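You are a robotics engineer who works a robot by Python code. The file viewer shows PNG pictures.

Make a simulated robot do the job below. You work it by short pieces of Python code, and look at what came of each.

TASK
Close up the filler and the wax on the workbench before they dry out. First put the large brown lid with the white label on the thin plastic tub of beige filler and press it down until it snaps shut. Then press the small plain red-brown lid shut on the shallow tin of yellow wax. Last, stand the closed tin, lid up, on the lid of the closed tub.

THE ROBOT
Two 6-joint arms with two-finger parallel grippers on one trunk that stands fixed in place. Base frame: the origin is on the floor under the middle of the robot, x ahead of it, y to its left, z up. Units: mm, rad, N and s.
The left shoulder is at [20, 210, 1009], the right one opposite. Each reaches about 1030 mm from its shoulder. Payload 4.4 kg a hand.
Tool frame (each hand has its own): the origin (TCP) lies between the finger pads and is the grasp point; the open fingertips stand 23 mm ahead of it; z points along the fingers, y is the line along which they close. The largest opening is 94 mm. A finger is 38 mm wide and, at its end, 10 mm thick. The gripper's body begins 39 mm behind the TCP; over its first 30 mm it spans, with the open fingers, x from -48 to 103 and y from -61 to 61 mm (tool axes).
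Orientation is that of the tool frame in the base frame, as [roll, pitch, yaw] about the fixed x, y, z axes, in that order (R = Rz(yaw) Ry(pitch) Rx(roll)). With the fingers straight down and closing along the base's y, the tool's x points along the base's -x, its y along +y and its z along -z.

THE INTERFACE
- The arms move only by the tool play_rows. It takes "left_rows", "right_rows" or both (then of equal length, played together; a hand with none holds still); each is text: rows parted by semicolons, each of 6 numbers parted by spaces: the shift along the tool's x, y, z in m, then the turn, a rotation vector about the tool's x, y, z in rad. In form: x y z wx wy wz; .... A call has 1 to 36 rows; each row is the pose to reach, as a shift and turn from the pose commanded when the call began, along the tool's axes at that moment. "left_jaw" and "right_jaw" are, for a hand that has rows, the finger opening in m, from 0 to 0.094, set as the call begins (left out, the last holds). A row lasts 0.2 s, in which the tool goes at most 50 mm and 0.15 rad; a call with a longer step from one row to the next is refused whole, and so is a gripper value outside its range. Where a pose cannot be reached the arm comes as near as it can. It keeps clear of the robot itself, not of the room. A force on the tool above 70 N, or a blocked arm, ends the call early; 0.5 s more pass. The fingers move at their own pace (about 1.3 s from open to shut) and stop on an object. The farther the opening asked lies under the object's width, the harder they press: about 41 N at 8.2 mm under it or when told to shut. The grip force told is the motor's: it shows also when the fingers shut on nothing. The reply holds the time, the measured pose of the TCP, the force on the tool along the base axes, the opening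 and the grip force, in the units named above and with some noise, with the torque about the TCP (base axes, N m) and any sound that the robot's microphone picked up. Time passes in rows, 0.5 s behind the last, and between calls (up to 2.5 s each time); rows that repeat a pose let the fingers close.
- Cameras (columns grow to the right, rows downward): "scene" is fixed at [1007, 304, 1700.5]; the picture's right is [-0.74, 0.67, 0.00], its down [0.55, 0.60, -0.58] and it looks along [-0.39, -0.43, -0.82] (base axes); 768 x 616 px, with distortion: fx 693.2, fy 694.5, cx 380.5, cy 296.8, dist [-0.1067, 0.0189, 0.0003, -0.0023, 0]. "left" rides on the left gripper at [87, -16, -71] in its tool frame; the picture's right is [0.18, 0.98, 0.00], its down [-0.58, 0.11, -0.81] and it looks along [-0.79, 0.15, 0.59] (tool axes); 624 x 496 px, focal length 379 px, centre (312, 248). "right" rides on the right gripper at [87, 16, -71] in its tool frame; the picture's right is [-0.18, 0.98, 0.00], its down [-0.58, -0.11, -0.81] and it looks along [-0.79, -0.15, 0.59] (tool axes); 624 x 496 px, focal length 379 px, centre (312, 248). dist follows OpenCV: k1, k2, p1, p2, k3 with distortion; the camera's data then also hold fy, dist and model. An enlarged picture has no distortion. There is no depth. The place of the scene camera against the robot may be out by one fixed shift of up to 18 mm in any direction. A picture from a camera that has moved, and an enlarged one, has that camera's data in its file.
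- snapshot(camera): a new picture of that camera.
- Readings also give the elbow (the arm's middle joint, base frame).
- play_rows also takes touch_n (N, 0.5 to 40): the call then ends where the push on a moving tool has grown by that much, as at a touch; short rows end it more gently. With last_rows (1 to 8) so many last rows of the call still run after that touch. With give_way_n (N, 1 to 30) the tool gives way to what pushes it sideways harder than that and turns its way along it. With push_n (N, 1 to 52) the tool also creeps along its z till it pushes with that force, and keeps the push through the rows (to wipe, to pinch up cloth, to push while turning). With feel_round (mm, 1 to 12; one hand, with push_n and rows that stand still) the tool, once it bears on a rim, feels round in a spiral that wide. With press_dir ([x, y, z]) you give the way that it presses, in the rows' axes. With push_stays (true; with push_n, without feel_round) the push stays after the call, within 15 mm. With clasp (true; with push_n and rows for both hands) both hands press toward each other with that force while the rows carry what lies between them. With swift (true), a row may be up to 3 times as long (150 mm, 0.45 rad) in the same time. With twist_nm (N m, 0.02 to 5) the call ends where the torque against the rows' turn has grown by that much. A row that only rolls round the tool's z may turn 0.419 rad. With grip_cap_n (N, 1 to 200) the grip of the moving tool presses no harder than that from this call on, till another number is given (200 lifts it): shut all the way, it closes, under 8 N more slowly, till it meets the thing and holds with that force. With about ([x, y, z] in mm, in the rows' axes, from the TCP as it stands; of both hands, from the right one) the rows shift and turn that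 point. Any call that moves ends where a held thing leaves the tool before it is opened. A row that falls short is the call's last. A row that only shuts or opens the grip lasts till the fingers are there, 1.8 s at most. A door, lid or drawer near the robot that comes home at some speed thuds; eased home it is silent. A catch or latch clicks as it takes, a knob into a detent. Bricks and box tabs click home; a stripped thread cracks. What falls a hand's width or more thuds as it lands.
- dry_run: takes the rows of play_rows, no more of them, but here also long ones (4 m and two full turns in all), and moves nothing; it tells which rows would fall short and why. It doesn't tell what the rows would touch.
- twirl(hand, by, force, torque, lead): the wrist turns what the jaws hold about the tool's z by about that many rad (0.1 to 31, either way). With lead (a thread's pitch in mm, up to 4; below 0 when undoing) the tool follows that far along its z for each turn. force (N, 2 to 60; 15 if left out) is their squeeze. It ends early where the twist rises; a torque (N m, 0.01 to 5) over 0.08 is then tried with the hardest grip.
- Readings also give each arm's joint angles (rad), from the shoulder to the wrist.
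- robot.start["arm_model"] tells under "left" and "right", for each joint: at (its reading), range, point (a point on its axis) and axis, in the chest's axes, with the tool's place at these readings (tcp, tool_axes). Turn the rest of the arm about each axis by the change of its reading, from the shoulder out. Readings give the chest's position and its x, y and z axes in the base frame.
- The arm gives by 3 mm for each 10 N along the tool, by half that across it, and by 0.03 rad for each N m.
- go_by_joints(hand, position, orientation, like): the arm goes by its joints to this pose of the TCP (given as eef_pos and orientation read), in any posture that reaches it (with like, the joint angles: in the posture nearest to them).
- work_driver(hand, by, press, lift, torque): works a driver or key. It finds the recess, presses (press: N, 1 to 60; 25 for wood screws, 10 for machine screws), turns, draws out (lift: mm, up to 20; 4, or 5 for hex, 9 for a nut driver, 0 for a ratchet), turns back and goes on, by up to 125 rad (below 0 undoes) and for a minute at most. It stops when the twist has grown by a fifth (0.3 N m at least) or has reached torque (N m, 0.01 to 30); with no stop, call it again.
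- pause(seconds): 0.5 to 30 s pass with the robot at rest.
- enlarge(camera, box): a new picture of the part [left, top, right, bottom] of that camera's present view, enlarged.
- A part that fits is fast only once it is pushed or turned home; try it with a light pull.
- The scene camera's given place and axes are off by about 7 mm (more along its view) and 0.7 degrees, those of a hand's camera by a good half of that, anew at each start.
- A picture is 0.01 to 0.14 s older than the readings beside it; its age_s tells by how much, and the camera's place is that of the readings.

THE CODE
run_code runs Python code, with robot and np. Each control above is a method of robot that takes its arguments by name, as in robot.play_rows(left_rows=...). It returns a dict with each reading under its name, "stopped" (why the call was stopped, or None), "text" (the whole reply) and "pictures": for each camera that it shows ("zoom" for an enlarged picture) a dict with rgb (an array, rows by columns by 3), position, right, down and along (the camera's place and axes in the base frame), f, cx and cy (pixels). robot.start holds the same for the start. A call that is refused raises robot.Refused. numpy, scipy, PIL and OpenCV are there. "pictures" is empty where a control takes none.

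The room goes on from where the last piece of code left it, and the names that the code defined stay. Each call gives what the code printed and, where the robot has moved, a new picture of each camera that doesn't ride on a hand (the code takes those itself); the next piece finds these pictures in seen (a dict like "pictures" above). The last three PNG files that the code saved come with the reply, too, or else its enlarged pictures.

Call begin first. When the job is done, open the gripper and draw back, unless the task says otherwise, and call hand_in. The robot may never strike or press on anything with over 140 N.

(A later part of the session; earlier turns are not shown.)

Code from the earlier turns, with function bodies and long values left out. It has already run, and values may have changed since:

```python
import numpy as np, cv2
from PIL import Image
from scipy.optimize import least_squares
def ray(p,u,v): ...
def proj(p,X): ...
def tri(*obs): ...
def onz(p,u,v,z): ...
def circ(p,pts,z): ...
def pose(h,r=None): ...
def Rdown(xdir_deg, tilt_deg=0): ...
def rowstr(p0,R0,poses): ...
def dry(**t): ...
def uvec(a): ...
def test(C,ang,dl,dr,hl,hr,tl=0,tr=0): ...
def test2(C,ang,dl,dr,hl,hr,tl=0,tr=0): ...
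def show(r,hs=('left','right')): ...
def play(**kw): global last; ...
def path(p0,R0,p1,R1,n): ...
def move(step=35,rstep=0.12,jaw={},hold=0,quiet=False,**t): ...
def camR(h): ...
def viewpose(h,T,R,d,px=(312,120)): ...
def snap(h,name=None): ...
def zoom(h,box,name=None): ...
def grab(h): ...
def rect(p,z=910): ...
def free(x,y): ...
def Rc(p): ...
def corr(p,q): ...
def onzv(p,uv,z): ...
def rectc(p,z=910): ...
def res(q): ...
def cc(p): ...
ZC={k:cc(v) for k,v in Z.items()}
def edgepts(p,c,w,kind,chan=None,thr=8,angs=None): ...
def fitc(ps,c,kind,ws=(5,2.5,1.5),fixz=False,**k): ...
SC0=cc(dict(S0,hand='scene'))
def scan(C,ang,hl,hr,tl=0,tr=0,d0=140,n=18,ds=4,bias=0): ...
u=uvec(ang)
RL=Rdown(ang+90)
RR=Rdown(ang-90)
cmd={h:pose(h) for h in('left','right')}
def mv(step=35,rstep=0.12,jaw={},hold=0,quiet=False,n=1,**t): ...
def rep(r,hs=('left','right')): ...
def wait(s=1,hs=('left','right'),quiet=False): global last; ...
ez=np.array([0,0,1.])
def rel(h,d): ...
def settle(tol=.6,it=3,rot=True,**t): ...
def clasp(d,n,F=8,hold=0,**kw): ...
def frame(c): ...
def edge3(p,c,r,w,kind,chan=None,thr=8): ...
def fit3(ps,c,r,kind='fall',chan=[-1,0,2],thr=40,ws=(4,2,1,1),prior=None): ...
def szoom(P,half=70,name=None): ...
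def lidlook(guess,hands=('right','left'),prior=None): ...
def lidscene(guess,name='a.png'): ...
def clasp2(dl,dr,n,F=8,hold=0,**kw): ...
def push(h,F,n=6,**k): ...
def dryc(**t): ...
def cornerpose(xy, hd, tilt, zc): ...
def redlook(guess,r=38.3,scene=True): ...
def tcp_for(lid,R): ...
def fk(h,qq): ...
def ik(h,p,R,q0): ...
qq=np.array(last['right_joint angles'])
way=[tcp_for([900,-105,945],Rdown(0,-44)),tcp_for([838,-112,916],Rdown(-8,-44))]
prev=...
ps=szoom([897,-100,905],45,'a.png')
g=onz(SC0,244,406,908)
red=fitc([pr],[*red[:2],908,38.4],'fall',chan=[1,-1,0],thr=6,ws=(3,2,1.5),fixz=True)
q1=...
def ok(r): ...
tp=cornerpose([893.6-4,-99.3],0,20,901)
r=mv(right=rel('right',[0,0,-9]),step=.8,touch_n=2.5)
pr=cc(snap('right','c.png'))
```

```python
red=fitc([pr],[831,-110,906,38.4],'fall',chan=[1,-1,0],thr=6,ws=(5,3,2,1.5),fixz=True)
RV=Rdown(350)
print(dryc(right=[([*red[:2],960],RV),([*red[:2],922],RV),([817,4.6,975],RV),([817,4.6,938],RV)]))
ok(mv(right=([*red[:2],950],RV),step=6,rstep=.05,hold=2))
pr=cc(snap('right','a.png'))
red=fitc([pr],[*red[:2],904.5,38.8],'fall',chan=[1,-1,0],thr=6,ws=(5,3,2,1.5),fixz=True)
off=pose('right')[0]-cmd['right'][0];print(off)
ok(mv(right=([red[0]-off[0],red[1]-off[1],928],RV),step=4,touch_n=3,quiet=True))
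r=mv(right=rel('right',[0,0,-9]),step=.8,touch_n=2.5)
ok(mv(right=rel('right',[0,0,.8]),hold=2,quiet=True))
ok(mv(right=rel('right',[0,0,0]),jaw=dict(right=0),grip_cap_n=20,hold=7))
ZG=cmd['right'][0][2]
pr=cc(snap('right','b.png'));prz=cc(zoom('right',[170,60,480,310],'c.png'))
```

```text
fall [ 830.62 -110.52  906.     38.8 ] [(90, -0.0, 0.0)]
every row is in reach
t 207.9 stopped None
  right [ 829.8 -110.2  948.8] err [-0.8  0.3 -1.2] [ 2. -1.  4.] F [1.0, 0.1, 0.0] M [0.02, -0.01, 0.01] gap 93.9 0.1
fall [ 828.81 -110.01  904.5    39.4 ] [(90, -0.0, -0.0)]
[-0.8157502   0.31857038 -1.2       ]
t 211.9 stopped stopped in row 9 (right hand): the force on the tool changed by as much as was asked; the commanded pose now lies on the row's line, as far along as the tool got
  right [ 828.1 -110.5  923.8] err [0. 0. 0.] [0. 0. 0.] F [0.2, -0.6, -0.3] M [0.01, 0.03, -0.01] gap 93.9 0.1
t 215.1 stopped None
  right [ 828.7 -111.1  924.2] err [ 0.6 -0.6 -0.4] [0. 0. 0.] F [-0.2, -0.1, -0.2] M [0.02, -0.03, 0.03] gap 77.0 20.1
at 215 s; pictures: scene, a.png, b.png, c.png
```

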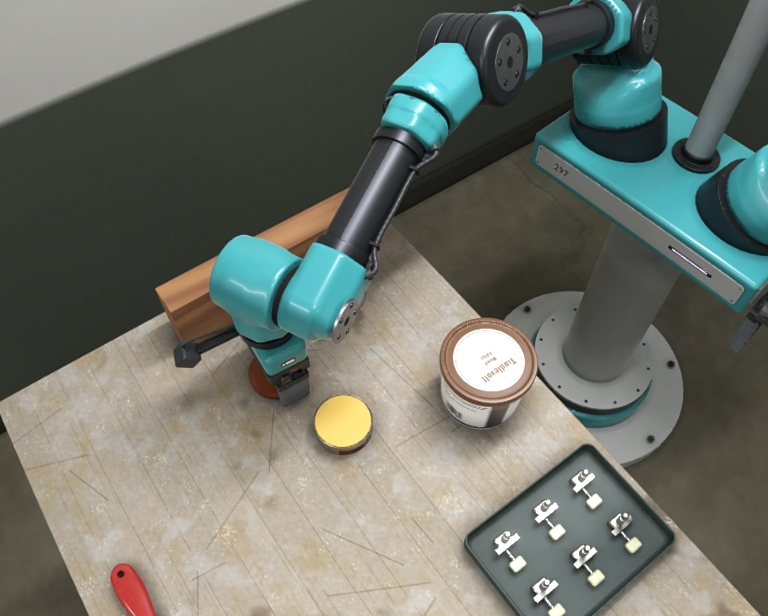

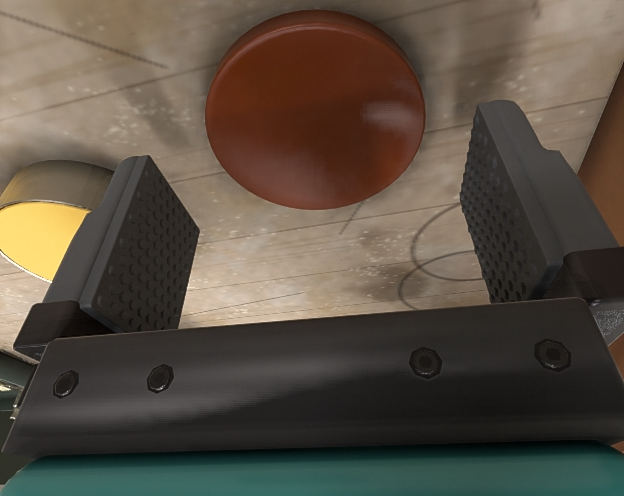

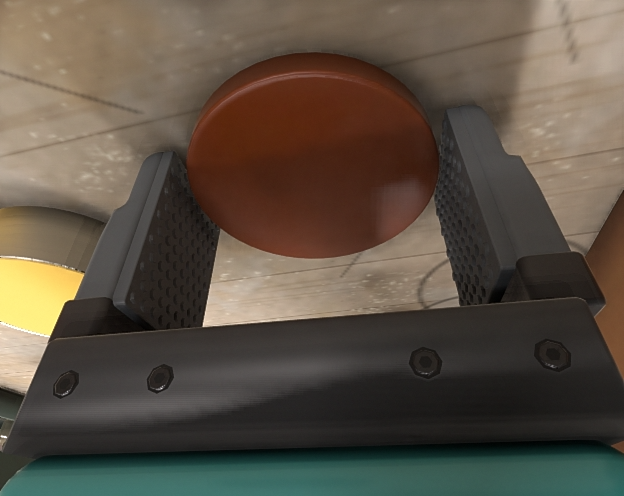

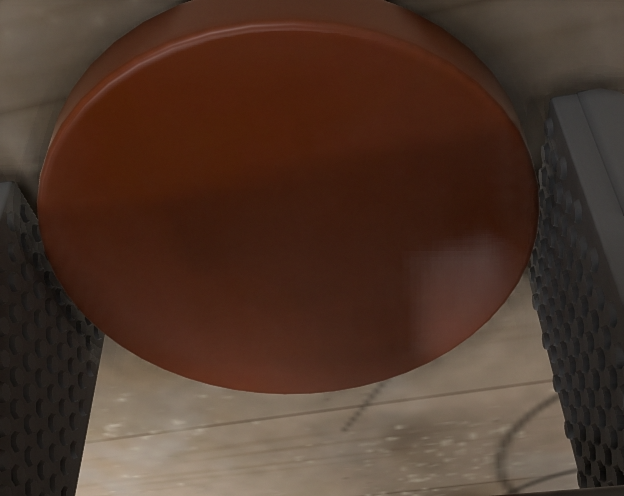

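```python
g=[830.5,-110.7]
nearE=edgepts(pr,[*g,900.3,38],3,'fall',chan=[1,-1,0],thr=4,angs=np.arange(-70,60,2))
farE=edgepts(pr,[*g,908,38],3,'fall',chan=[1,-1,0],thr=4,angs=np.arange(110,230,2))
def f(c): return np.r_[np.linalg.norm(onzv(pr,nearE,900.3)[:,:2]-c[:2],axis=1)-c[3],np.linalg.norm(onzv(pr,farE,c[2])[:,:2]-c[:2],axis=1)-c[3]]
s=least_squares(f,[*g,908,38],loss='cauchy',f_scale=.2);print(s.x.round(2),len(nearE),len(farE),np.median(np.abs(s.fun)))
lidB_cam=Rc(pr).T@(np.array([*s.x[:2],900.3])-pr['position']);lidH=s.x[2]-900.3
print('lid-tcp',np.array([*s.x[:2],900.3])-pr['tcp'][0])
ok(mv(right=rel('right',[0,0,45]),step=5,quiet=True))
d=np.array([817.0,4.6])-s.x[:2]
ok(mv(right=rel('right',[*d,0]),step=7,hold=3))
pr2=cc(snap('right','a.png'))
print('lid now',pr2['position']+Rc(pr2)@lidB_cam)
w=fitc([pr2],[817,4.6,922.1,34.54],'fall',chan=[1,0,-1],thr=20,ws=(3,2,1.5),fixz=True)
szoom([817,4.6,930],55,'b.png');
```

```text
[ 828.25 -110.02  907.36   39.41] 65 59 0.08821204368122082
lid-tcp [ -0.45006817   1.07938997 -23.9       ]
t 221.4 stopped None
  right [816.7   4.2 968.7] err [-0.2  0.1 -0.9] [0. 0. 0.] F [0.0, -0.1, -1.2] M [-0.03, 0.0, -0.01] gap 77.0 20.6
lid now [818.8623872    4.88778427 944.19211973]
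fall [814.24   6.06 922.1   37.22] [(30, -0.0, -0.0)]
at 221 s; pictures: scene, a.png, b.png
```

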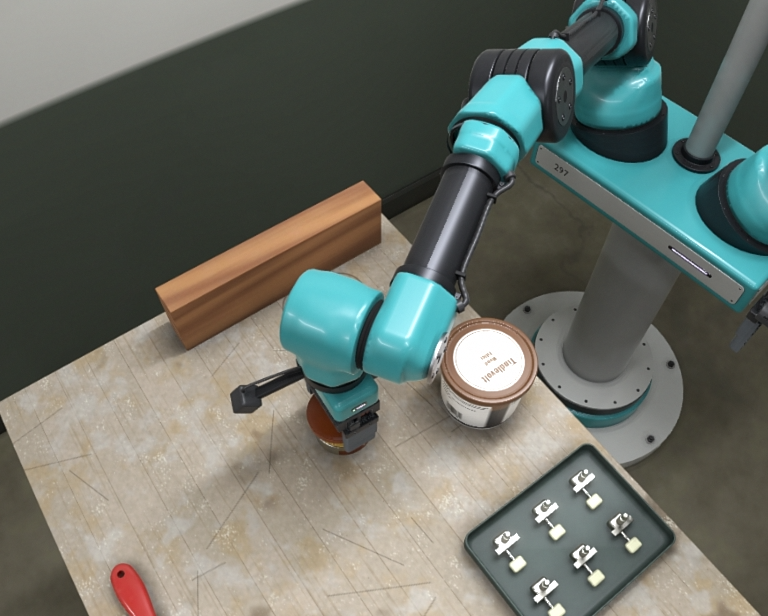

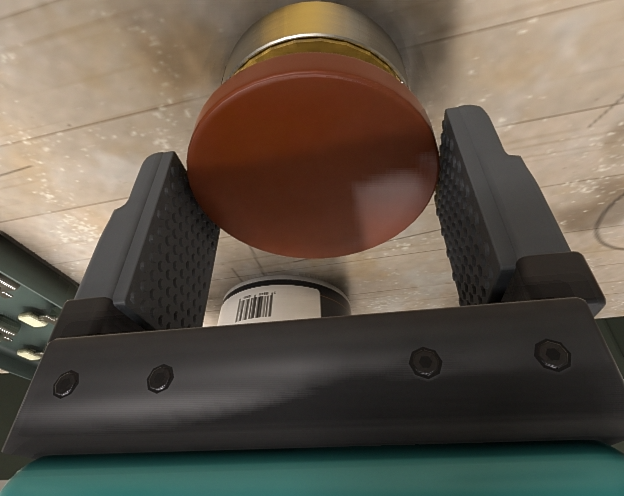

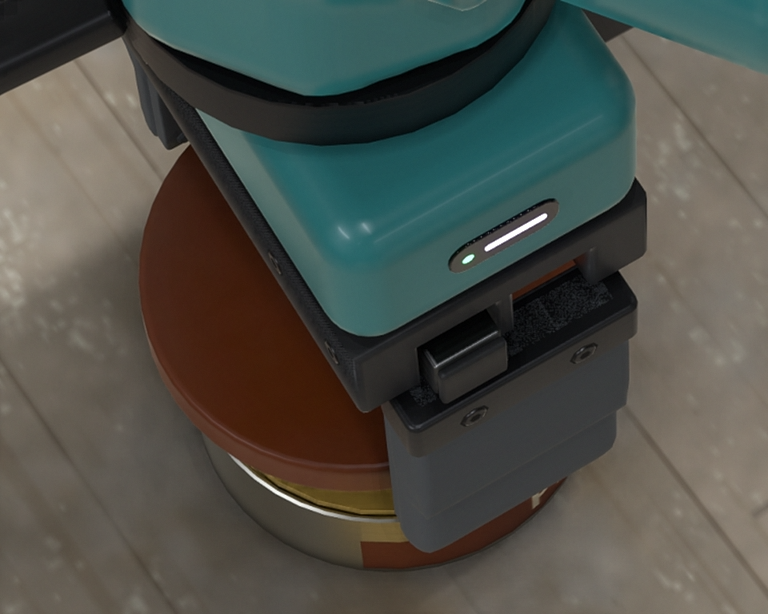

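```python
def silfit(p,c,zb,H,R,near,far,free=False,chan=[1,-1,0],thr=3):
    c=np.array(c,float)
    for w in(3,2,1.2):
        En=edgepts(p,[*c[:2],zb,R],w,'fall',chan=chan,thr=thr,angs=near);Ef=edgepts(p,[*c[:2],zb+H,R],w,'fall',chan=chan,thr=thr,angs=far)
        def f(v):
            r_,h_=(v[2],v[3]) if free else (R,H)
            o=[np.linalg.norm(onzv(p,E,z)[:,:2]-v[:2],axis=1)-r_ for E,z in((En,zb),(Ef,zb+h_)) if len(E)]
            return np.concatenate(o)
        s=least_squares(f,[*c[:2],R,H] if free else c[:2],loss='cauchy',f_scale=.15);c=s.x[:2]
        if free: R,H=s.x[2:]
    print('sil',s.x.round(2),len(En),len(Ef),np.median(np.abs(s.fun)).round(2));return s.x
v=silfit(ZC['red'],[976,-103.7],900.3,8,38.3,np.arange(5,165,2),np.arange(185,345,2),free=True)
v2=silfit(ps,[894,-99],900.3,8,38.3,np.arange(-5,140,2),np.arange(200,335,2),free=True)
RR_,HH_=v[2],v[3]
def redscene(zb,c):
    p=szoom([*c[:2],zb],55,'b.png');return silfit(p,c,zb,HH_,RR_,np.arange(-25,50,2),np.arange(-80,-38,2))
cl=redscene(945.3,[817,4.6])
tinr=fitc([ZC['tin']],[817,4.6,922.1,34.54],'fall',chan=[1,0,-1],thr=30,fixz=True)
```

```text
sil [ 976.2  -103.35   37.96    8.04] 77 80 0.02
sil [893.82 -99.36  37.93   8.27] 71 68 0.02
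sil [821.11   3.81] 38 20 0.01
fall [817.03   4.65 922.1   34.48] [(90, -0.0, 0.0)]
at 221 s; pictures: b.png
```

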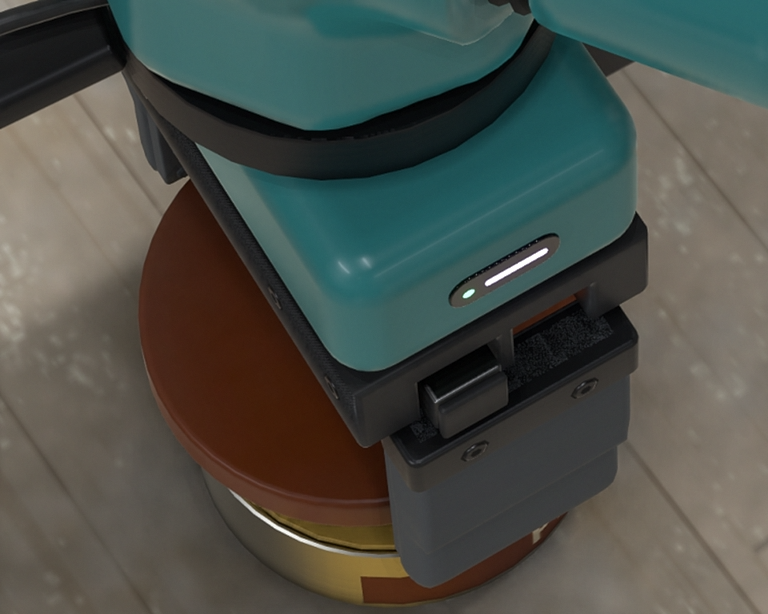

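```python
TIN=np.array([817.0,4.6])
zb=945.3
ok(mv(right=rel('right',[*(TIN-cl),924.5-zb]),step=3,hold=3));zb=924.5
cl=redscene(zb,TIN)
for i in range(2):
    if np.linalg.norm(TIN-cl)<.35: break
    ok(mv(right=rel('right',[*(TIN-cl),0]),hold=3,quiet=True));cl=redscene(zb,TIN)
zoom('right',[160,0,470,250],'a.png');
```

```text
t 223.7 stopped None
  right [813.3   5.5 947.9] err [ 0.6  0.6 -0.9] [0. 0. 0.] F [-0.6, 0.0, 0.2] M [0.01, -0.02, 0.0] gap 77.0 20.3
sil [816.9    4.81] 38 20 0.0
at 224 s; pictures: scene, b.png, a.png
```

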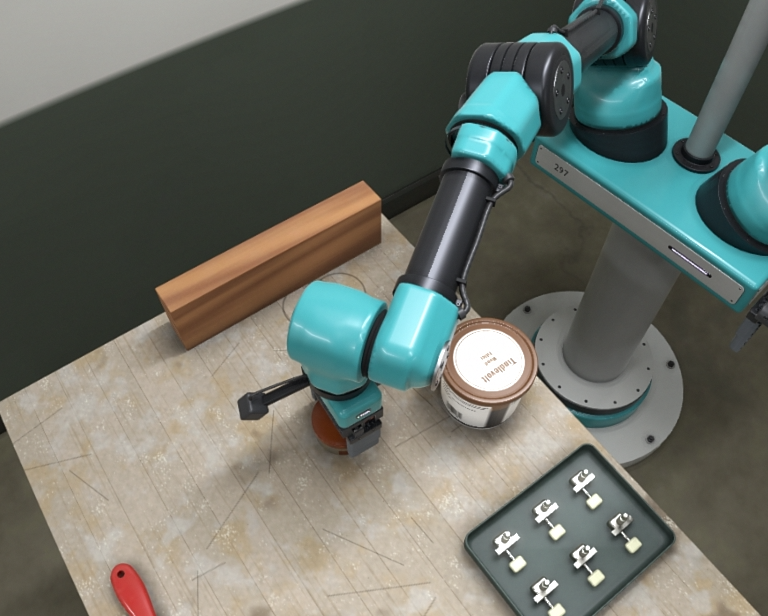

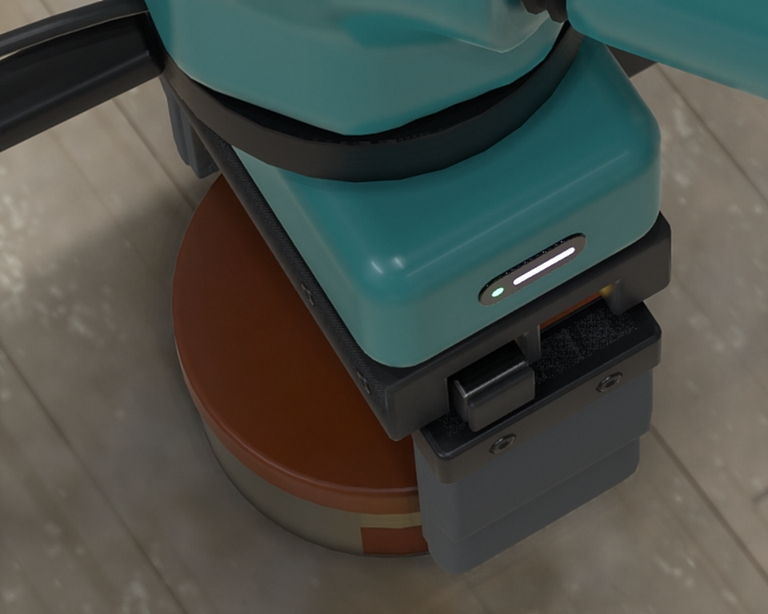

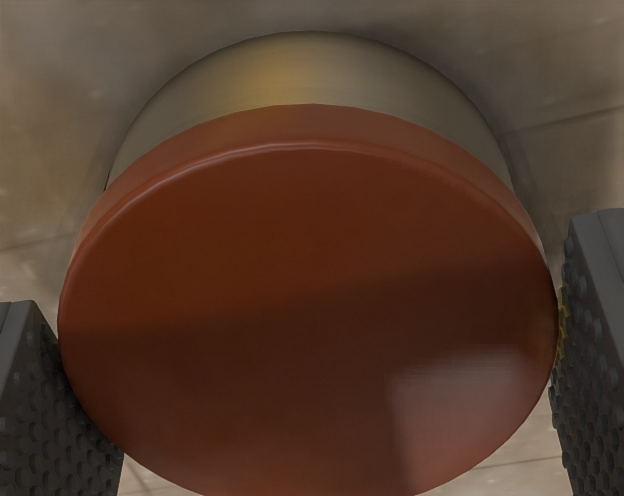

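```python
for i in range(12):
    r=mv(right=rel('right',[0,0,-1.]),n=2,hold=3,quiet=True);zb-=1
    ex=[l for l in r['text'].split('\n') if 'heard' in l]
    print(round(zb,1),r['right_eef_pos'],r['right_contact_force'],r['right_moment'],ex)
    if r['stopped'] or r['right_contact_force'][2]>3: break
cl=redscene(zb+.8,TIN)
zoom('right',[160,0,470,250],'a.png');
```

```text
923.5 [814.2, 4.7, 945.9] [-0.2, 0.6, -0.1] [0.03, 0.0, 0.01] []
922.5 [812.1, 6.2, 946.1] [0.1, -0.1, -0.9] [-0.01, 0.02, 0.03] []
921.5 [812.5, 5.1, 945.9] [0.1, 0.5, -0.4] [-0.03, 0.01, 0.0] []
920.5 [812.9, 4.9, 945.5] [-0.5, -0.6, 0.5] [0.0, 0.01, 0.01] []
919.5 [813.9, 4.7, 943.6] [0.6, -0.2, 0.1] [-0.01, -0.01, -0.01] []
918.5 [813.0, 4.5, 942.0] [0.2, 1.1, 0.9] [-0.02, 0.02, 0.04] []
917.5 [813.2, 5.0, 941.5] [0.2, 0.3, -0.3] [0.0, 0.01, 0.03] []
916.5 [812.8, 5.4, 940.6] [1.4, 0.0, 0.8] [0.02, 0.02, -0.05] []
915.5 [812.8, 5.4, 940.5] [0.3, -0.3, 2.4] [0.04, -0.02, -0.03] []
914.5 [813.2, 5.1, 940.4] [-0.6, 1.8, 5.0] [-0.02, 0.01, -0.04] []
sil [816.94   4.16] 35 20 0.0
at 235 s; pictures: scene, b.png, a.png
```

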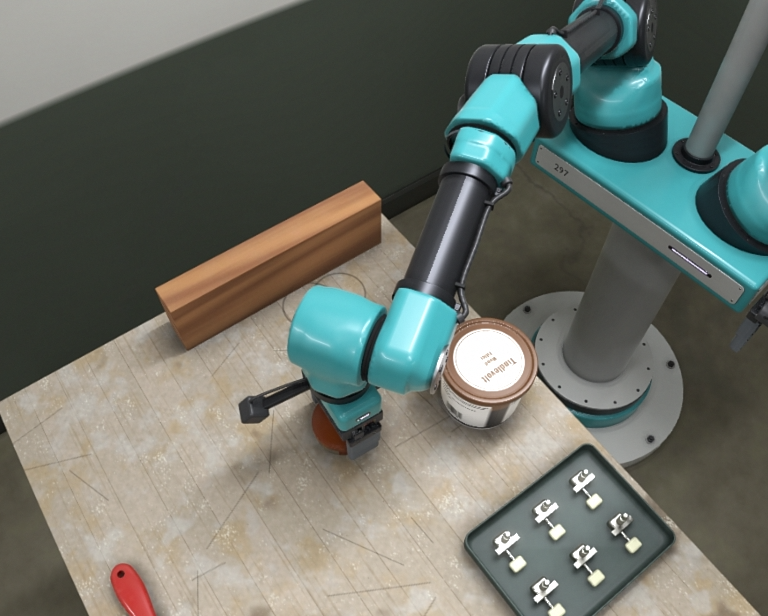

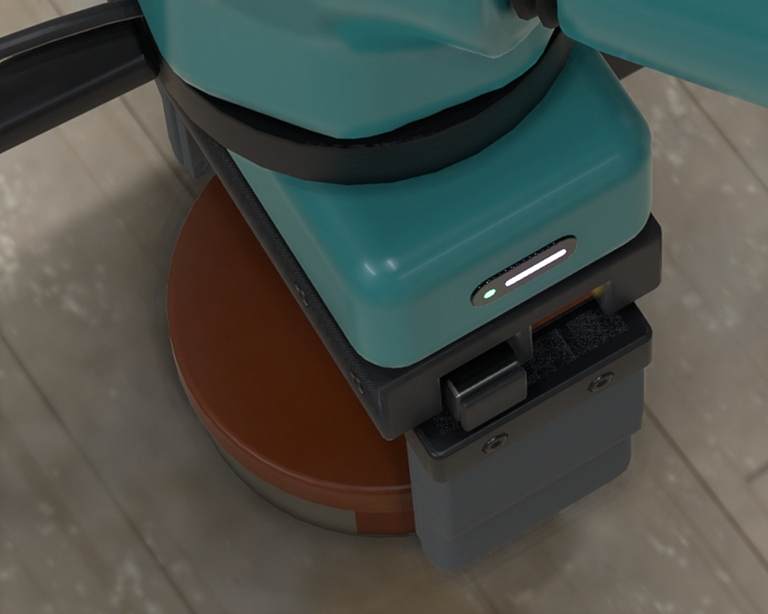

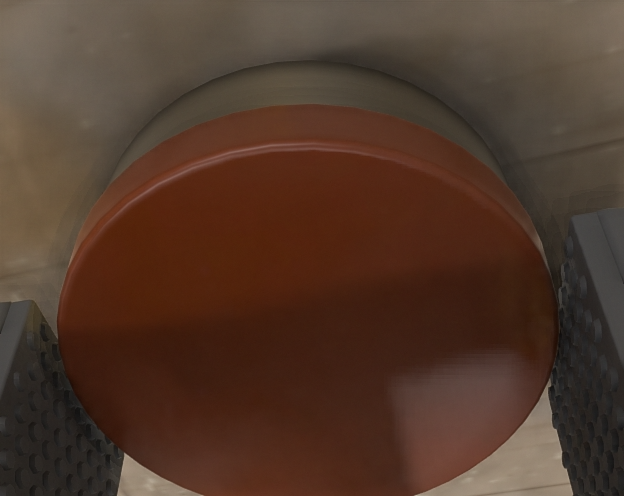

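```python
for i in range(5):
    r=mv(right=rel('right',[0,0,-1.]),n=2,hold=3,quiet=True)
    ex=[l for l in r['text'].split('\n') if 'heard' in l]
    print(r['right_eef_pos'],r['right_contact_force'],r['right_moment'],ex)
    if r['stopped'] or ex or r['right_contact_force'][2]>16: break
zoom('right',[160,0,470,250],'a.png');
```

```text
[813.2, 4.9, 940.4] [0.2, 0.4, 6.5] [0.03, 0.02, -0.02] []
[813.3, 4.9, 940.3] [-0.4, -0.2, 7.5] [0.02, -0.02, 0.03] []
[814.2, 4.5, 940.6] [-0.9, -0.9, 11.2] [0.0, -0.01, 0.04] []
[814.2, 4.5, 940.6] [0.6, 0.2, 8.4] [-0.01, 0.01, -0.01] []
[814.0, 4.7, 940.1] [1.0, -0.4, 11.0] [-0.04, -0.01, -0.02] []
at 240 s; pictures: scene, a.png
```

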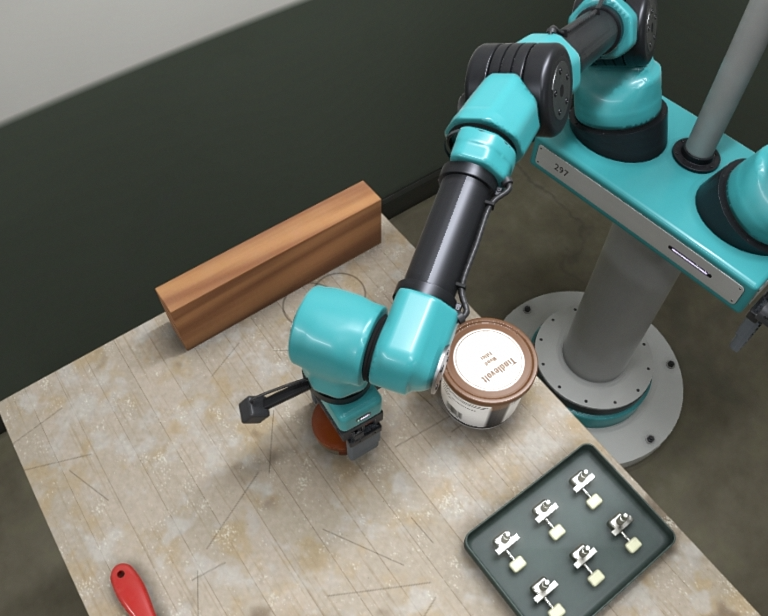

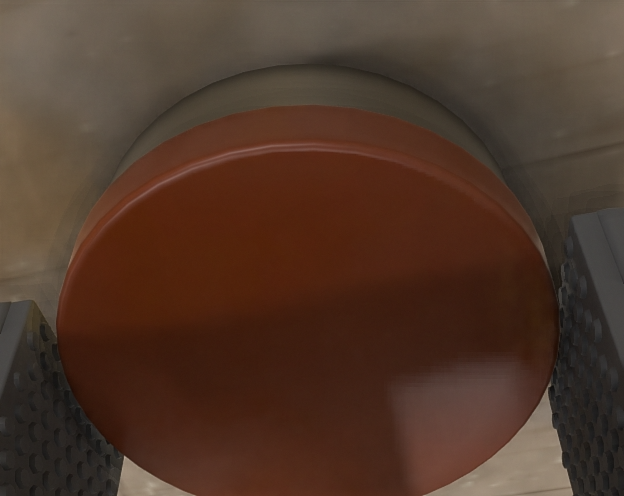

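```python
ok(mv(right=rel('right',[0,0,6.]),step=2,hold=2))
ok(mv(right=rel('right',[0,0,0]),jaw=dict(right=92),hold=4))
ok(mv(right=rel('right',[0,0,22]),step=5,quiet=True))
ok(mv(right=rel('right',[4,0,0]),jaw=dict(right=24),hold=6))
PC=cmd['right'][0].copy()
r=mv(right=rel('right',[0,0,-20]),step=.8,touch_n=3)
for F in (12,20,28,36):
    r=push('right',F,8)
    if 'heard' in r['text']: break
zoom('right',[160,0,470,250],'a.png');
```

```text
t 241.3 stopped None
  right [813.9   5.  940.3] err [1.2 0.1 0.5] [-1. -2. -1.] F [0.0, 0.9, 2.1] M [0.01, -0.02, -0.01] gap 77.0 20.6
t 242.9 stopped None
  right [812.9   5.6 938.4] err [ 0.2  0.7 -1.4] [-1. -2. -1.] F [-0.9, 0.6, 0.8] M [0.02, 0.0, 0.0] gap 92.0 0.1
  TEXT: ['heard: snap']
t 246.1 stopped None
  right [816.4   4.5 961.8] err [-0.3 -0.4  0. ] [ 1. -2. -1.] F [-0.1, 0.8, -0.8] M [0.0, -0.01, 0.01] gap 49.6 0.0
t 250.3 stopped stopped in row 18 (right hand): the force on the tool changed by as much as was asked; the commanded pose now lies on the row's line, as far along as the tool got
  right [816.    5.3 947.6] err [0. 0. 0.] [0. 0. 0.] F [0.2, 0.5, 0.2] M [0.02, -0.02, 0.02] gap 24.5 0.0
t 252.2 stopped None
  right [816.    5.3 947.3] err [0. 0. 0.] [0. 0. 0.] F [0.6, 1.0, 11.5] M [-0.04, 0.08, -0.01] gap 24.5 0.0
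t 253.9 stopped None
  right [816.    5.3 947.2] err [0. 0. 0.] [0. 0. 0.] F [0.2, 1.3, 21.1] M [-0.03, 0.15, -0.01] gap 24.5 0.1
t 255.8 stopped None
  right [816.    5.2 947.1] err [0. 0. 0.] [0. 0. 0.] F [0.2, 1.0, 27.4] M [-0.06, 0.2, -0.01] gap 24.5 0.1
t 257.6 stopped None
  right [817.1   4.7 946.8] err [0. 0. 0.] [0. 0. 0.] F [-1.4, 0.3, 36.2] M [-0.05, 0.27, 0.04] gap 24.5 0.1
at 258 s; pictures: scene, a.png
```

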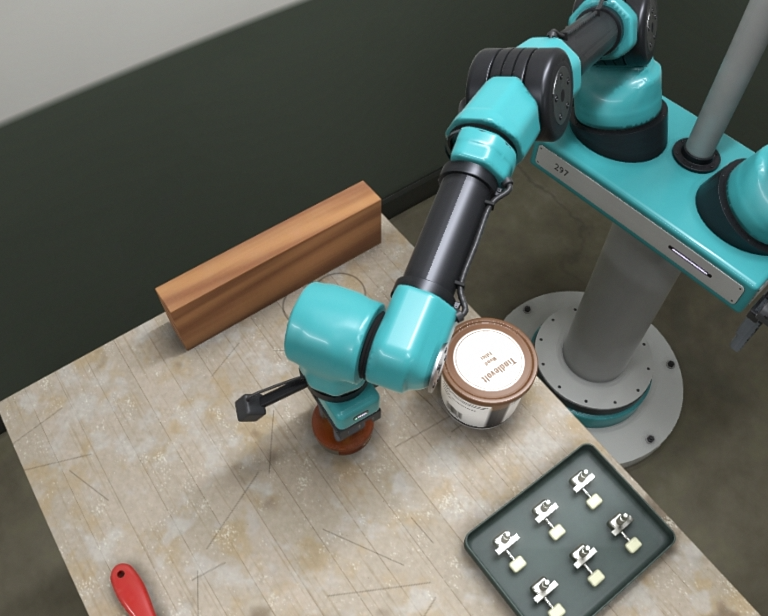

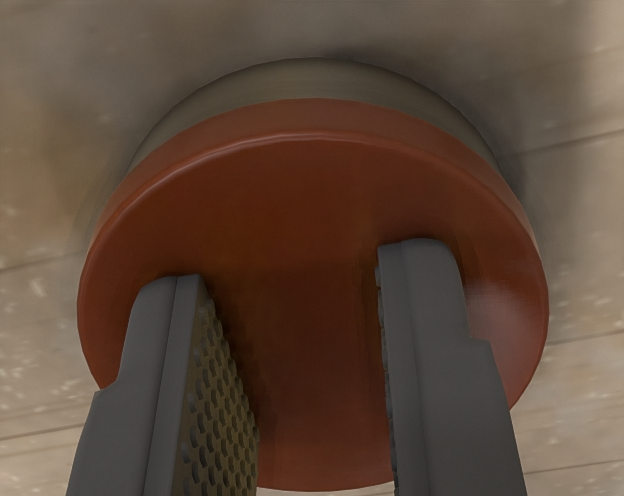

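```python
mv(right=rel('right',[0,0,35]),step=4,hold=2)
cmd['right']=pose('right')
ok(mv(right=([790,-110,1020],RV),jaw=dict(right=94),step=15,quiet=True))
p=szoom([817,4.6,920],45,'a.png')
v=silfit(p,TIN,916,8,38,np.arange(-20,140,2),np.arange(160,320,2),free=True)
ok(mv(right=([*v[:2],975],RV),step=15,hold=2))
ok(mv(right=([*v[:2],940],RV),step=4,touch_n=3))
ok(mv(right=rel('right',[0,0,0]),jaw=dict(right=0),grip_cap_n=20,hold=7))
wait(2,['right'])
za=zoom('right',[160,0,470,250])
ok(mv(right=rel('right',[0,0,4]),step=.7,hold=2))
wait(2,['right'])
zb_=zoom('right',[160,0,470,250])
Image.fromarray(np.hstack([za['rgb'],zb_['rgb']])).save('b.png')
```

```text
t 259.8 stopped None
  right [815.5   6.4 963. ] err [ -1.6   1.7 -18.8] [3. 2. 2.] F [-0.3, -0.5, 0.0] M [-0.02, 0.01, -0.01] gap 24.5 0.1
sil [817.27   4.73  38.01   8.31] 53 80 0.01
t 264.5 stopped None
  right [819.    2.9 974.4] err [ 1.7 -1.8 -0.6] [-5.  3. -2.] F [0.6, -0.5, -1.3] M [0.01, -0.01, 0.02] gap 93.6 0.0
t 266.7 stopped None
  right [818.2   3.8 938.9] err [ 0.9 -0.9 -1.1] [-5.  3. -2.] F [0.0, 0.1, 0.6] M [0.01, 0.0, 0.02] gap 93.6 0.1
t 269.3 stopped None
  right [818.2   3.8 938.8] err [ 0.9 -0.9 -1.2] [-6.  1. -2.] F [0.1, 0.0, -0.1] M [0.02, 0.0, 0.02] gap 77.2 18.9
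t 271.3 stopped None
  right [818.2   3.8 938.8] err [ 0.9 -0.9 -1.2] [-6.  1. -2.] F [-0.8, 0.0, 0.3] M [0.03, 0.01, 0.01] gap 77.2 19.2
t 273.0 stopped None
  right [818.4   3.3 943.6] err [ 1.1 -1.4 -0.4] [-6.  1. -2.] F [-0.4, 0.8, -0.9] M [0.0, 0.06, 0.0] gap 77.2 19.1
t 275.0 stopped None
  right [818.4   3.3 943.6] err [ 1.1 -1.4 -0.4] [-6.  1. -2.] F [0.1, -0.1, -1.3] M [0.0, 0.0, 0.0] gap 77.2 19.2
at 275 s; pictures: scene, a.png, b.png
```

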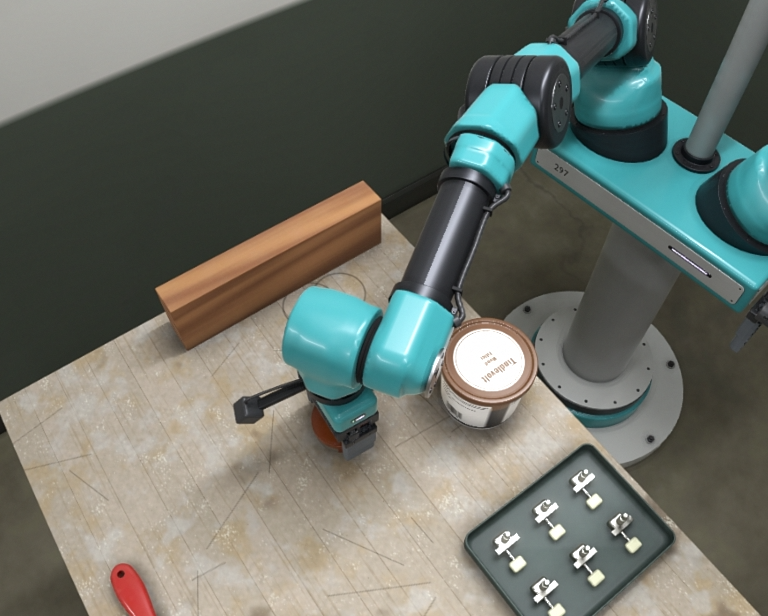

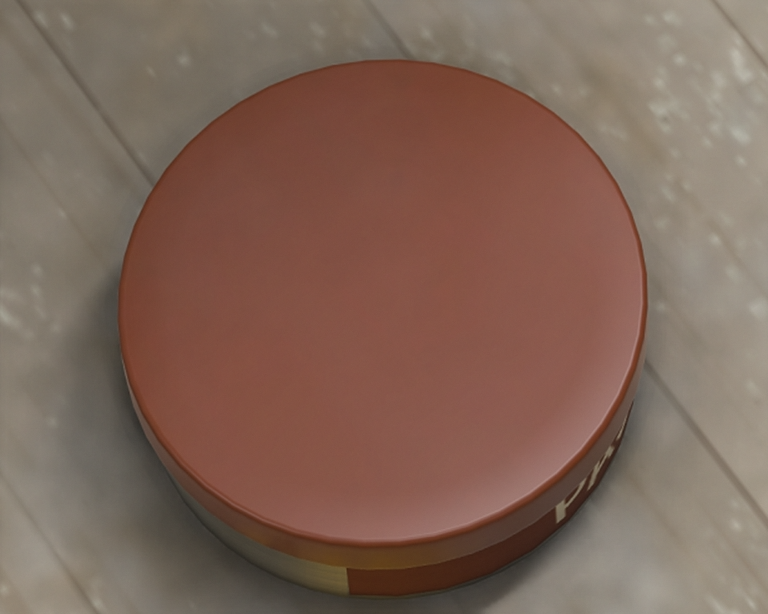

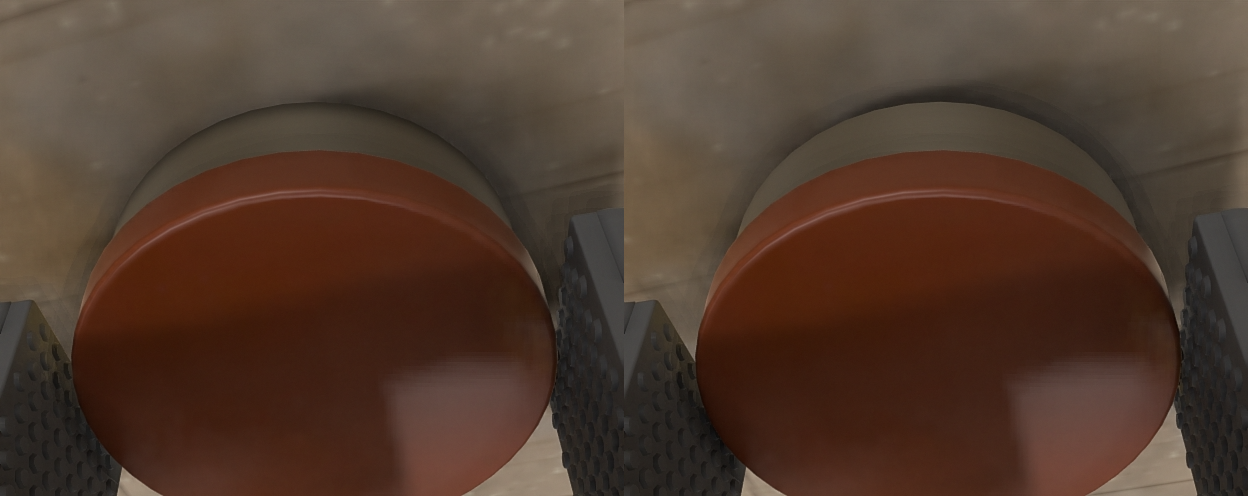

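```python
mv(right=rel('right',[0,0,-6]),step=.7,touch_n=2.5)
ok(mv(right=rel('right',[0,0,.3]),jaw=dict(right=94),hold=4))
ok(mv(right=rel('right',[0,0,50]),step=10,quiet=True))
ok(mv(right=([720,-150,1100],Rdown(300)),quiet=True))
ok(mv(right=([700,-200,1100],Rdown(180)),quiet=True))
ok(mv(right=([760,-100,1080],Rdown(70)),left=([520,230,1100],RL),jaw=dict(left=94),quiet=True))
c=lidscene([657,86,991.7,0,0]);C3=np.array([*c[:2],0])
ok(mv(left=(C3+135*u+1060*ez,RL),right=(C3-135*u+1060*ez,RR),step=15,quiet=True))
ok(mv(left=(C3+123*u+1030*ez,RL),right=(C3-123*u+1030*ez,RR),step=5,hold=2))
lidscene(c);
```

```text
t 277.5 stopped stopped in row 9 (right hand): the force on the tool changed by as much as was asked; the commanded pose now lies on the row's line, as far along as the tool got
  right [818.4   4.2 939. ] err [0. 0. 0.] [0. 0. 0.] F [0.0, -0.1, 0.2] M [-0.03, -0.05, 0.04] gap 77.2 19.1
t 278.9 stopped None
  right [819.3   3.  940. ] err [ 0.9 -1.2  0.7] [0. 0. 0.] F [0.5, 0.7, -0.2] M [0.0, 0.03, 0.04] gap 93.9 0.2
circle [656.86  85.87 991.83] tilt deg [-0.   -0.02] [120] med 0.0
t 293.8 stopped None
  left [ 552.9  149.8 1028.8] err [ 0.3 -1.3 -1.2] [ 3. -5. -1.] F [-0.6, -0.2, 0.2] M [-0.01, -0.01, 0.04] gap 93.6 0.0
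  right [ 762.2   19.6 1030.4] err [ 1.  -1.1  0.4] [-1.  5. -4.] F [-0.3, 1.0, -0.6] M [-0.02, 0.01, 0.0] gap 93.9 0.0
circle [656.77  85.82 991.66] tilt deg [-0.03 -0.06] [120] med 0.0
at 294 s; pictures: scene, a.png
```

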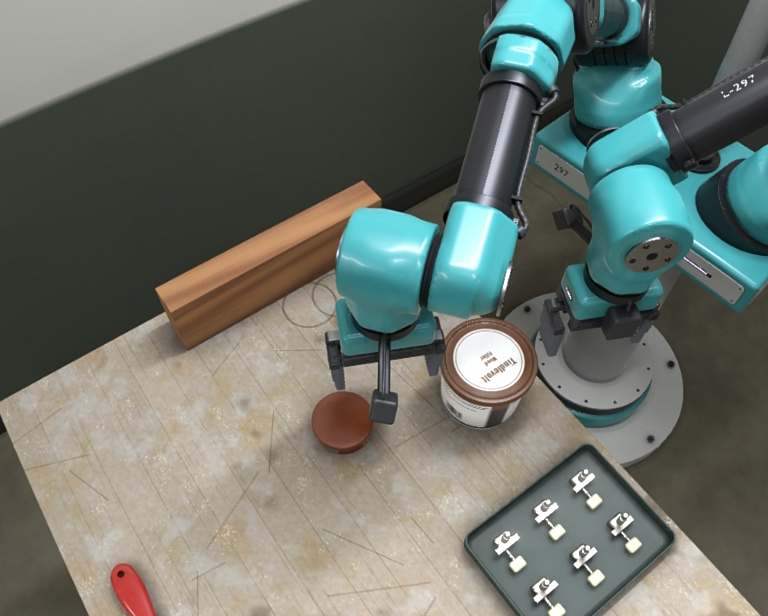

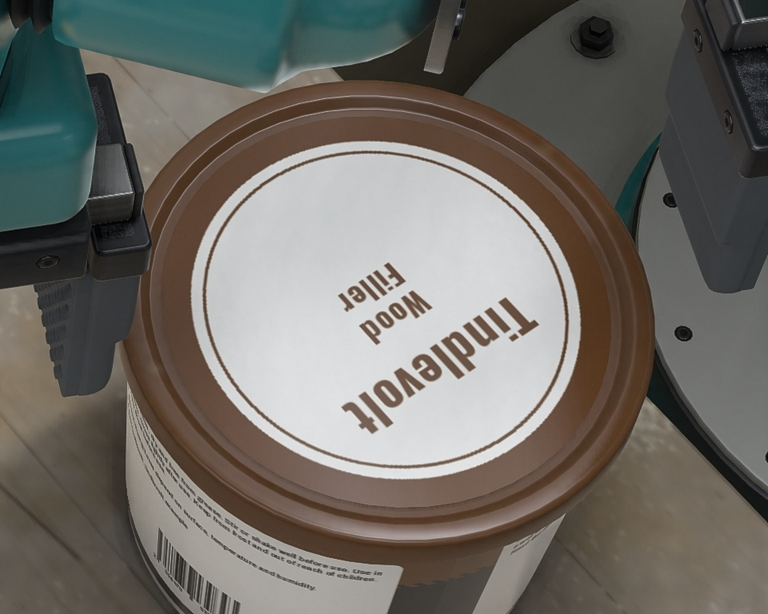

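```python
ok(mv(left=(C3+123*u+1007.5*ez,RL),right=(C3-123*u+1007.5*ez,RR),step=4,touch_n=3,quiet=True))
ok(mv(left=(C3+117.5*u+1007.5*ez,RL),right=(C3-117.5*u+1007.5*ez,RR),step=1,hold=2))
clasp([0,0,0],8,F=6)
r=wait(2);f0=r['left_contact_force'][2]+r['right_contact_force'][2]
cA=lidscene(c)
up=0
for i in range(6):
    clasp([0,0,.35],2,F=6,hold=2);up+=.35
    r=wait(1.5,quiet=True);f=r['left_contact_force'][2]+r['right_contact_force'][2]
    print('up',up,'Fz',f,'start',f0);cB=lidscene(c)
    if f<-2.4 or cB[2]-cA[2]>.9: break
```

```text
t 297.2 stopped None
  left [ 556.6  147.  1006.3] err [-0.6 -1.1 -1.2] [ 3. -5. -1.] F [-0.8, 0.4, 0.7] M [-0.02, 0.02, -0.01] gap 93.6 0.1
  right [ 757.    24.5 1008.5] err [0.5 0.9 1. ] [-1.  5. -4.] F [0.4, -0.2, -0.4] M [0.02, -0.03, 0.02] gap 93.9 0.1
t 299.0 stopped None
  left [ 559.2  145.  1005. ] err [0. 0. 0.] [0. 0. 0.] F [-5.9, 4.6, 0.7] M [0.02, 0.02, 0.02] gap 92.4 0.2
  right [ 754.8   23.7 1008. ] err [0. 0. 0.] [0. 0. 0.] F [4.8, -2.0, -0.6] M [-0.08, -0.09, -0.02] gap 93.2 0.0
  dist 230.2 mid [ 657.    84.4 1006.5]
t 301.0 stopped None
  left [ 559.1  145.  1005. ] err [-0.1  0.   0. ] [0. 0. 0.] F [-5.8, 4.8, 2.3] M [0.03, 0.03, -0.02] gap 92.4 0.0
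  right [ 754.8   23.7 1008. ] err [0. 0. 0.] [0. 0. 0.] F [4.4, -1.6, -1.4] M [-0.04, -0.12, 0.0] gap 93.2 0.1
circle [657.4   85.6  991.61] tilt deg [-0.04 -0.07] [120] med 0.0
t 302.0 stopped None
  left [ 559.2  145.  1005. ] err [0. 0. 0.] [0. 0. 0.] F [-5.7, 4.6, 0.9] M [0.07, -0.01, 0.0] gap 92.4 0.1
  right [ 754.8   23.7 1008. ] err [0. 0. 0.] [0. 0. 0.] F [4.6, -2.5, -0.4] M [-0.05, -0.09, -0.02] gap 93.2 0.2
  dist 230.2 mid [ 657.    84.4 1006.5]
up 0.35 Fz 0.30000000000000004 start 0.8999999999999999
circle [657.39  85.57 991.57] tilt deg [-0.03 -0.07] [120] med 0.0
t 304.5 stopped None
  left [ 559.2  144.9 1005. ] err [0. 0. 0.] [0. 0. 0.] F [-5.7, 4.1, 0.6] M [0.03, 0.09, 0.01] gap 92.4 0.0
  right [ 754.9   23.7 1008. ] err [0. 0. 0.] [0. 0. 0.] F [4.0, -2.0, -0.3] M [-0.08, -0.1, -0.03] gap 93.2 0.0
  dist 230.2 mid [ 657.    84.3 1006.5]
up 0.7 Fz -1.2 start 0.8999999999999999
circle [657.35  85.38 991.48] tilt deg [-0.01 -0.09] [120] med 0.0
t 307.0 stopped None
  left [ 559.1  144.6 1005.2] err [0. 0. 0.] [0. 0. 0.] F [-6.8, 4.2, 0.0] M [0.05, 0.12, -0.01] gap 92.5 0.0
  right [ 754.9   23.7 1007.9] err [0. 0. 0.] [0. 0. 0.] F [2.9, -1.9, -0.6] M [-0.08, -0.09, -0.04] gap 93.2 0.1
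  dist 230.1 mid [ 657.    84.1 1006.6]
up 1.0499999999999998 Fz -2.9 start 0.8999999999999999
circle [657.35  85.37 991.49] tilt deg [-0.02 -0.07] [120] med 0.01
at 309 s; pictures: scene, a.png
```

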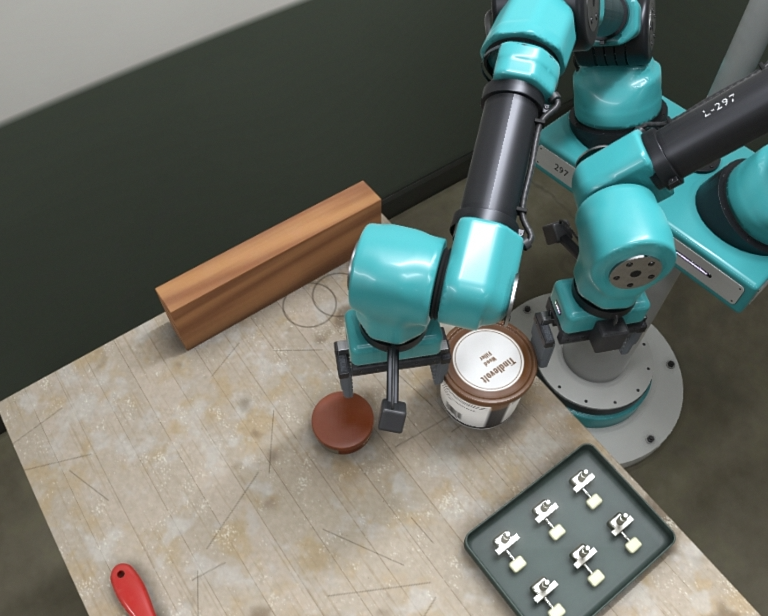

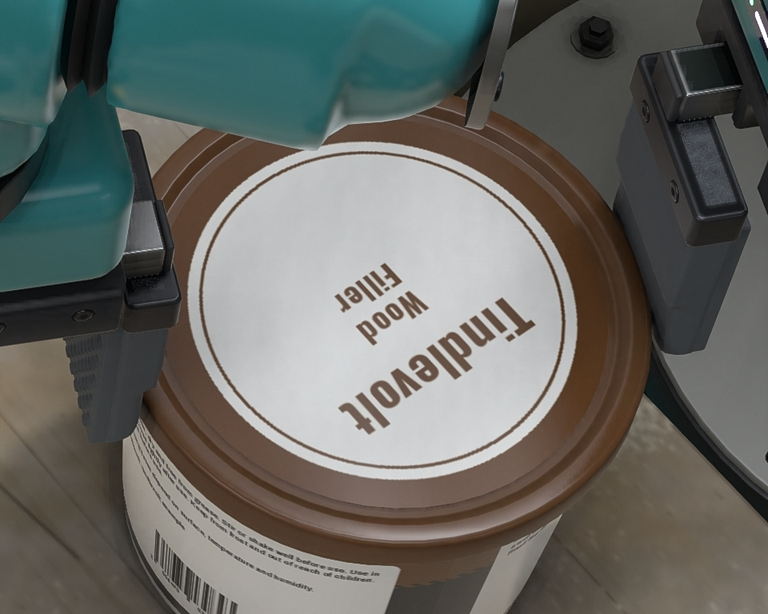

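```python
def fz(n=5):
    v=[]
    for i in range(n):
        r=wait(1,quiet=True);v.append(r['left_contact_force'][2]+r['right_contact_force'][2])
        if 'heard' in r['text']: print(r['text'])
    return np.mean(v).round(2),np.round(v,1)
for i in range(4):
    f=fz();print(up,f)
    if f[0]<-2.2: break
    clasp([0,0,.4],2,F=6,hold=2);up+=.4
    cB=lidscene(c)
    if cB[2]-cA[2]>.9: break
```

```text
1.0499999999999998 (np.float64(-2.54), array([-1.4, -4.1, -2. , -2.3, -2.9]))
at 314 s; pictures: scene
```

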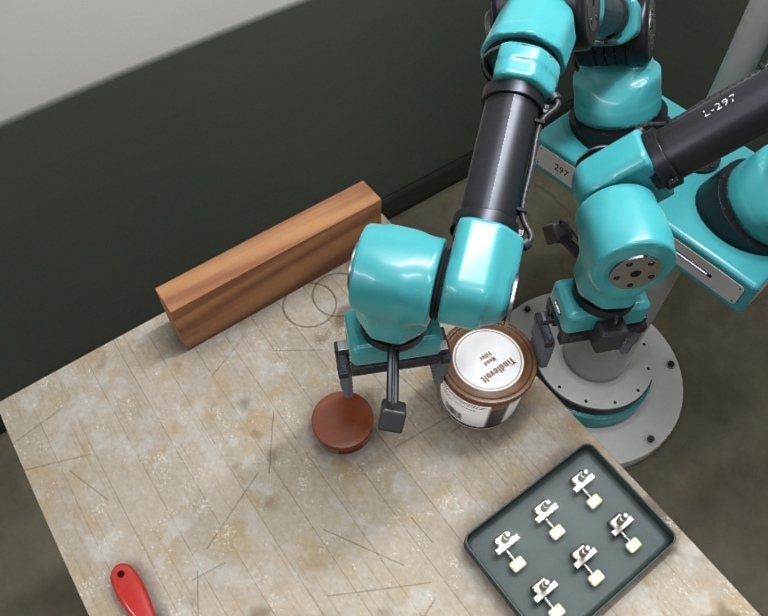

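```python
clasp([0,0,-.8],2,F=4,hold=2)
ok(mv(left=rel('left',10*u),right=rel('right',-10*u),step=1,hold=1))
ok(mv(left=rel('left',10*u+70*ez),right=rel('right',-10*u+70*ez),step=12,quiet=True))
for h in cmd: cmd[h]=pose(h)
ok(mv(left=([500,340,1160],Rdown(180)),right=([760,-110,1080],Rdown(110)),quiet=True))
ok(mv(right=([760,-130,1060],Rdown(215)),quiet=True))
c=lidscene(c)
p=szoom([817,4.6,920],45,'b.png')
v=silfit(p,TIN,916,8.3,38,np.arange(-20,140,2),np.arange(160,320,2))
RP=Rdown(225)
print(dryc(right=[([*v[:2],1000],RP),([*v[:2],931],RP),([800,4,1050],RP),([*c[:2],1050],RP),([*c[:2],1022],RP)]))
```

```text
t 314.5 stopped None
  left [ 559.   144.9 1005. ] err [0. 0. 0.] [0. 0. 0.] F [-5.1, 1.2, 1.0] M [0.01, 0.04, -0.12] gap 93.2 0.1
  right [ 755.    23.6 1008. ] err [0. 0. 0.] [0. 0. 0.] F [3.3, -2.3, -0.2] M [-0.07, -0.11, -0.06] gap 93.3 0.1
  dist 230.5 mid [ 657.    84.2 1006.5]
t 316.8 stopped None
  left [ 552.2  151.1 1005. ] err [1.7 0.9 0. ] [-2. -2.  3.] F [0.2, 0.6, 0.5] M [0.04, -0.02, 0.02] gap 93.4 0.1
  right [ 763.7   20.  1007.9] err [ 0.2  1.7 -0.1] [ 3.  4. -0.] F [-0.2, 0.9, 0.3] M [0.01, 0.02, 0.0] gap 94.1 0.1
circle [657.51  85.45 991.74] tilt deg [ 0.   -0.03] [120] med 0.0
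sil [816.64   3.67] 51 80 0.0
every row is in reach
at 324 s; pictures: scene, a.png, b.png
```

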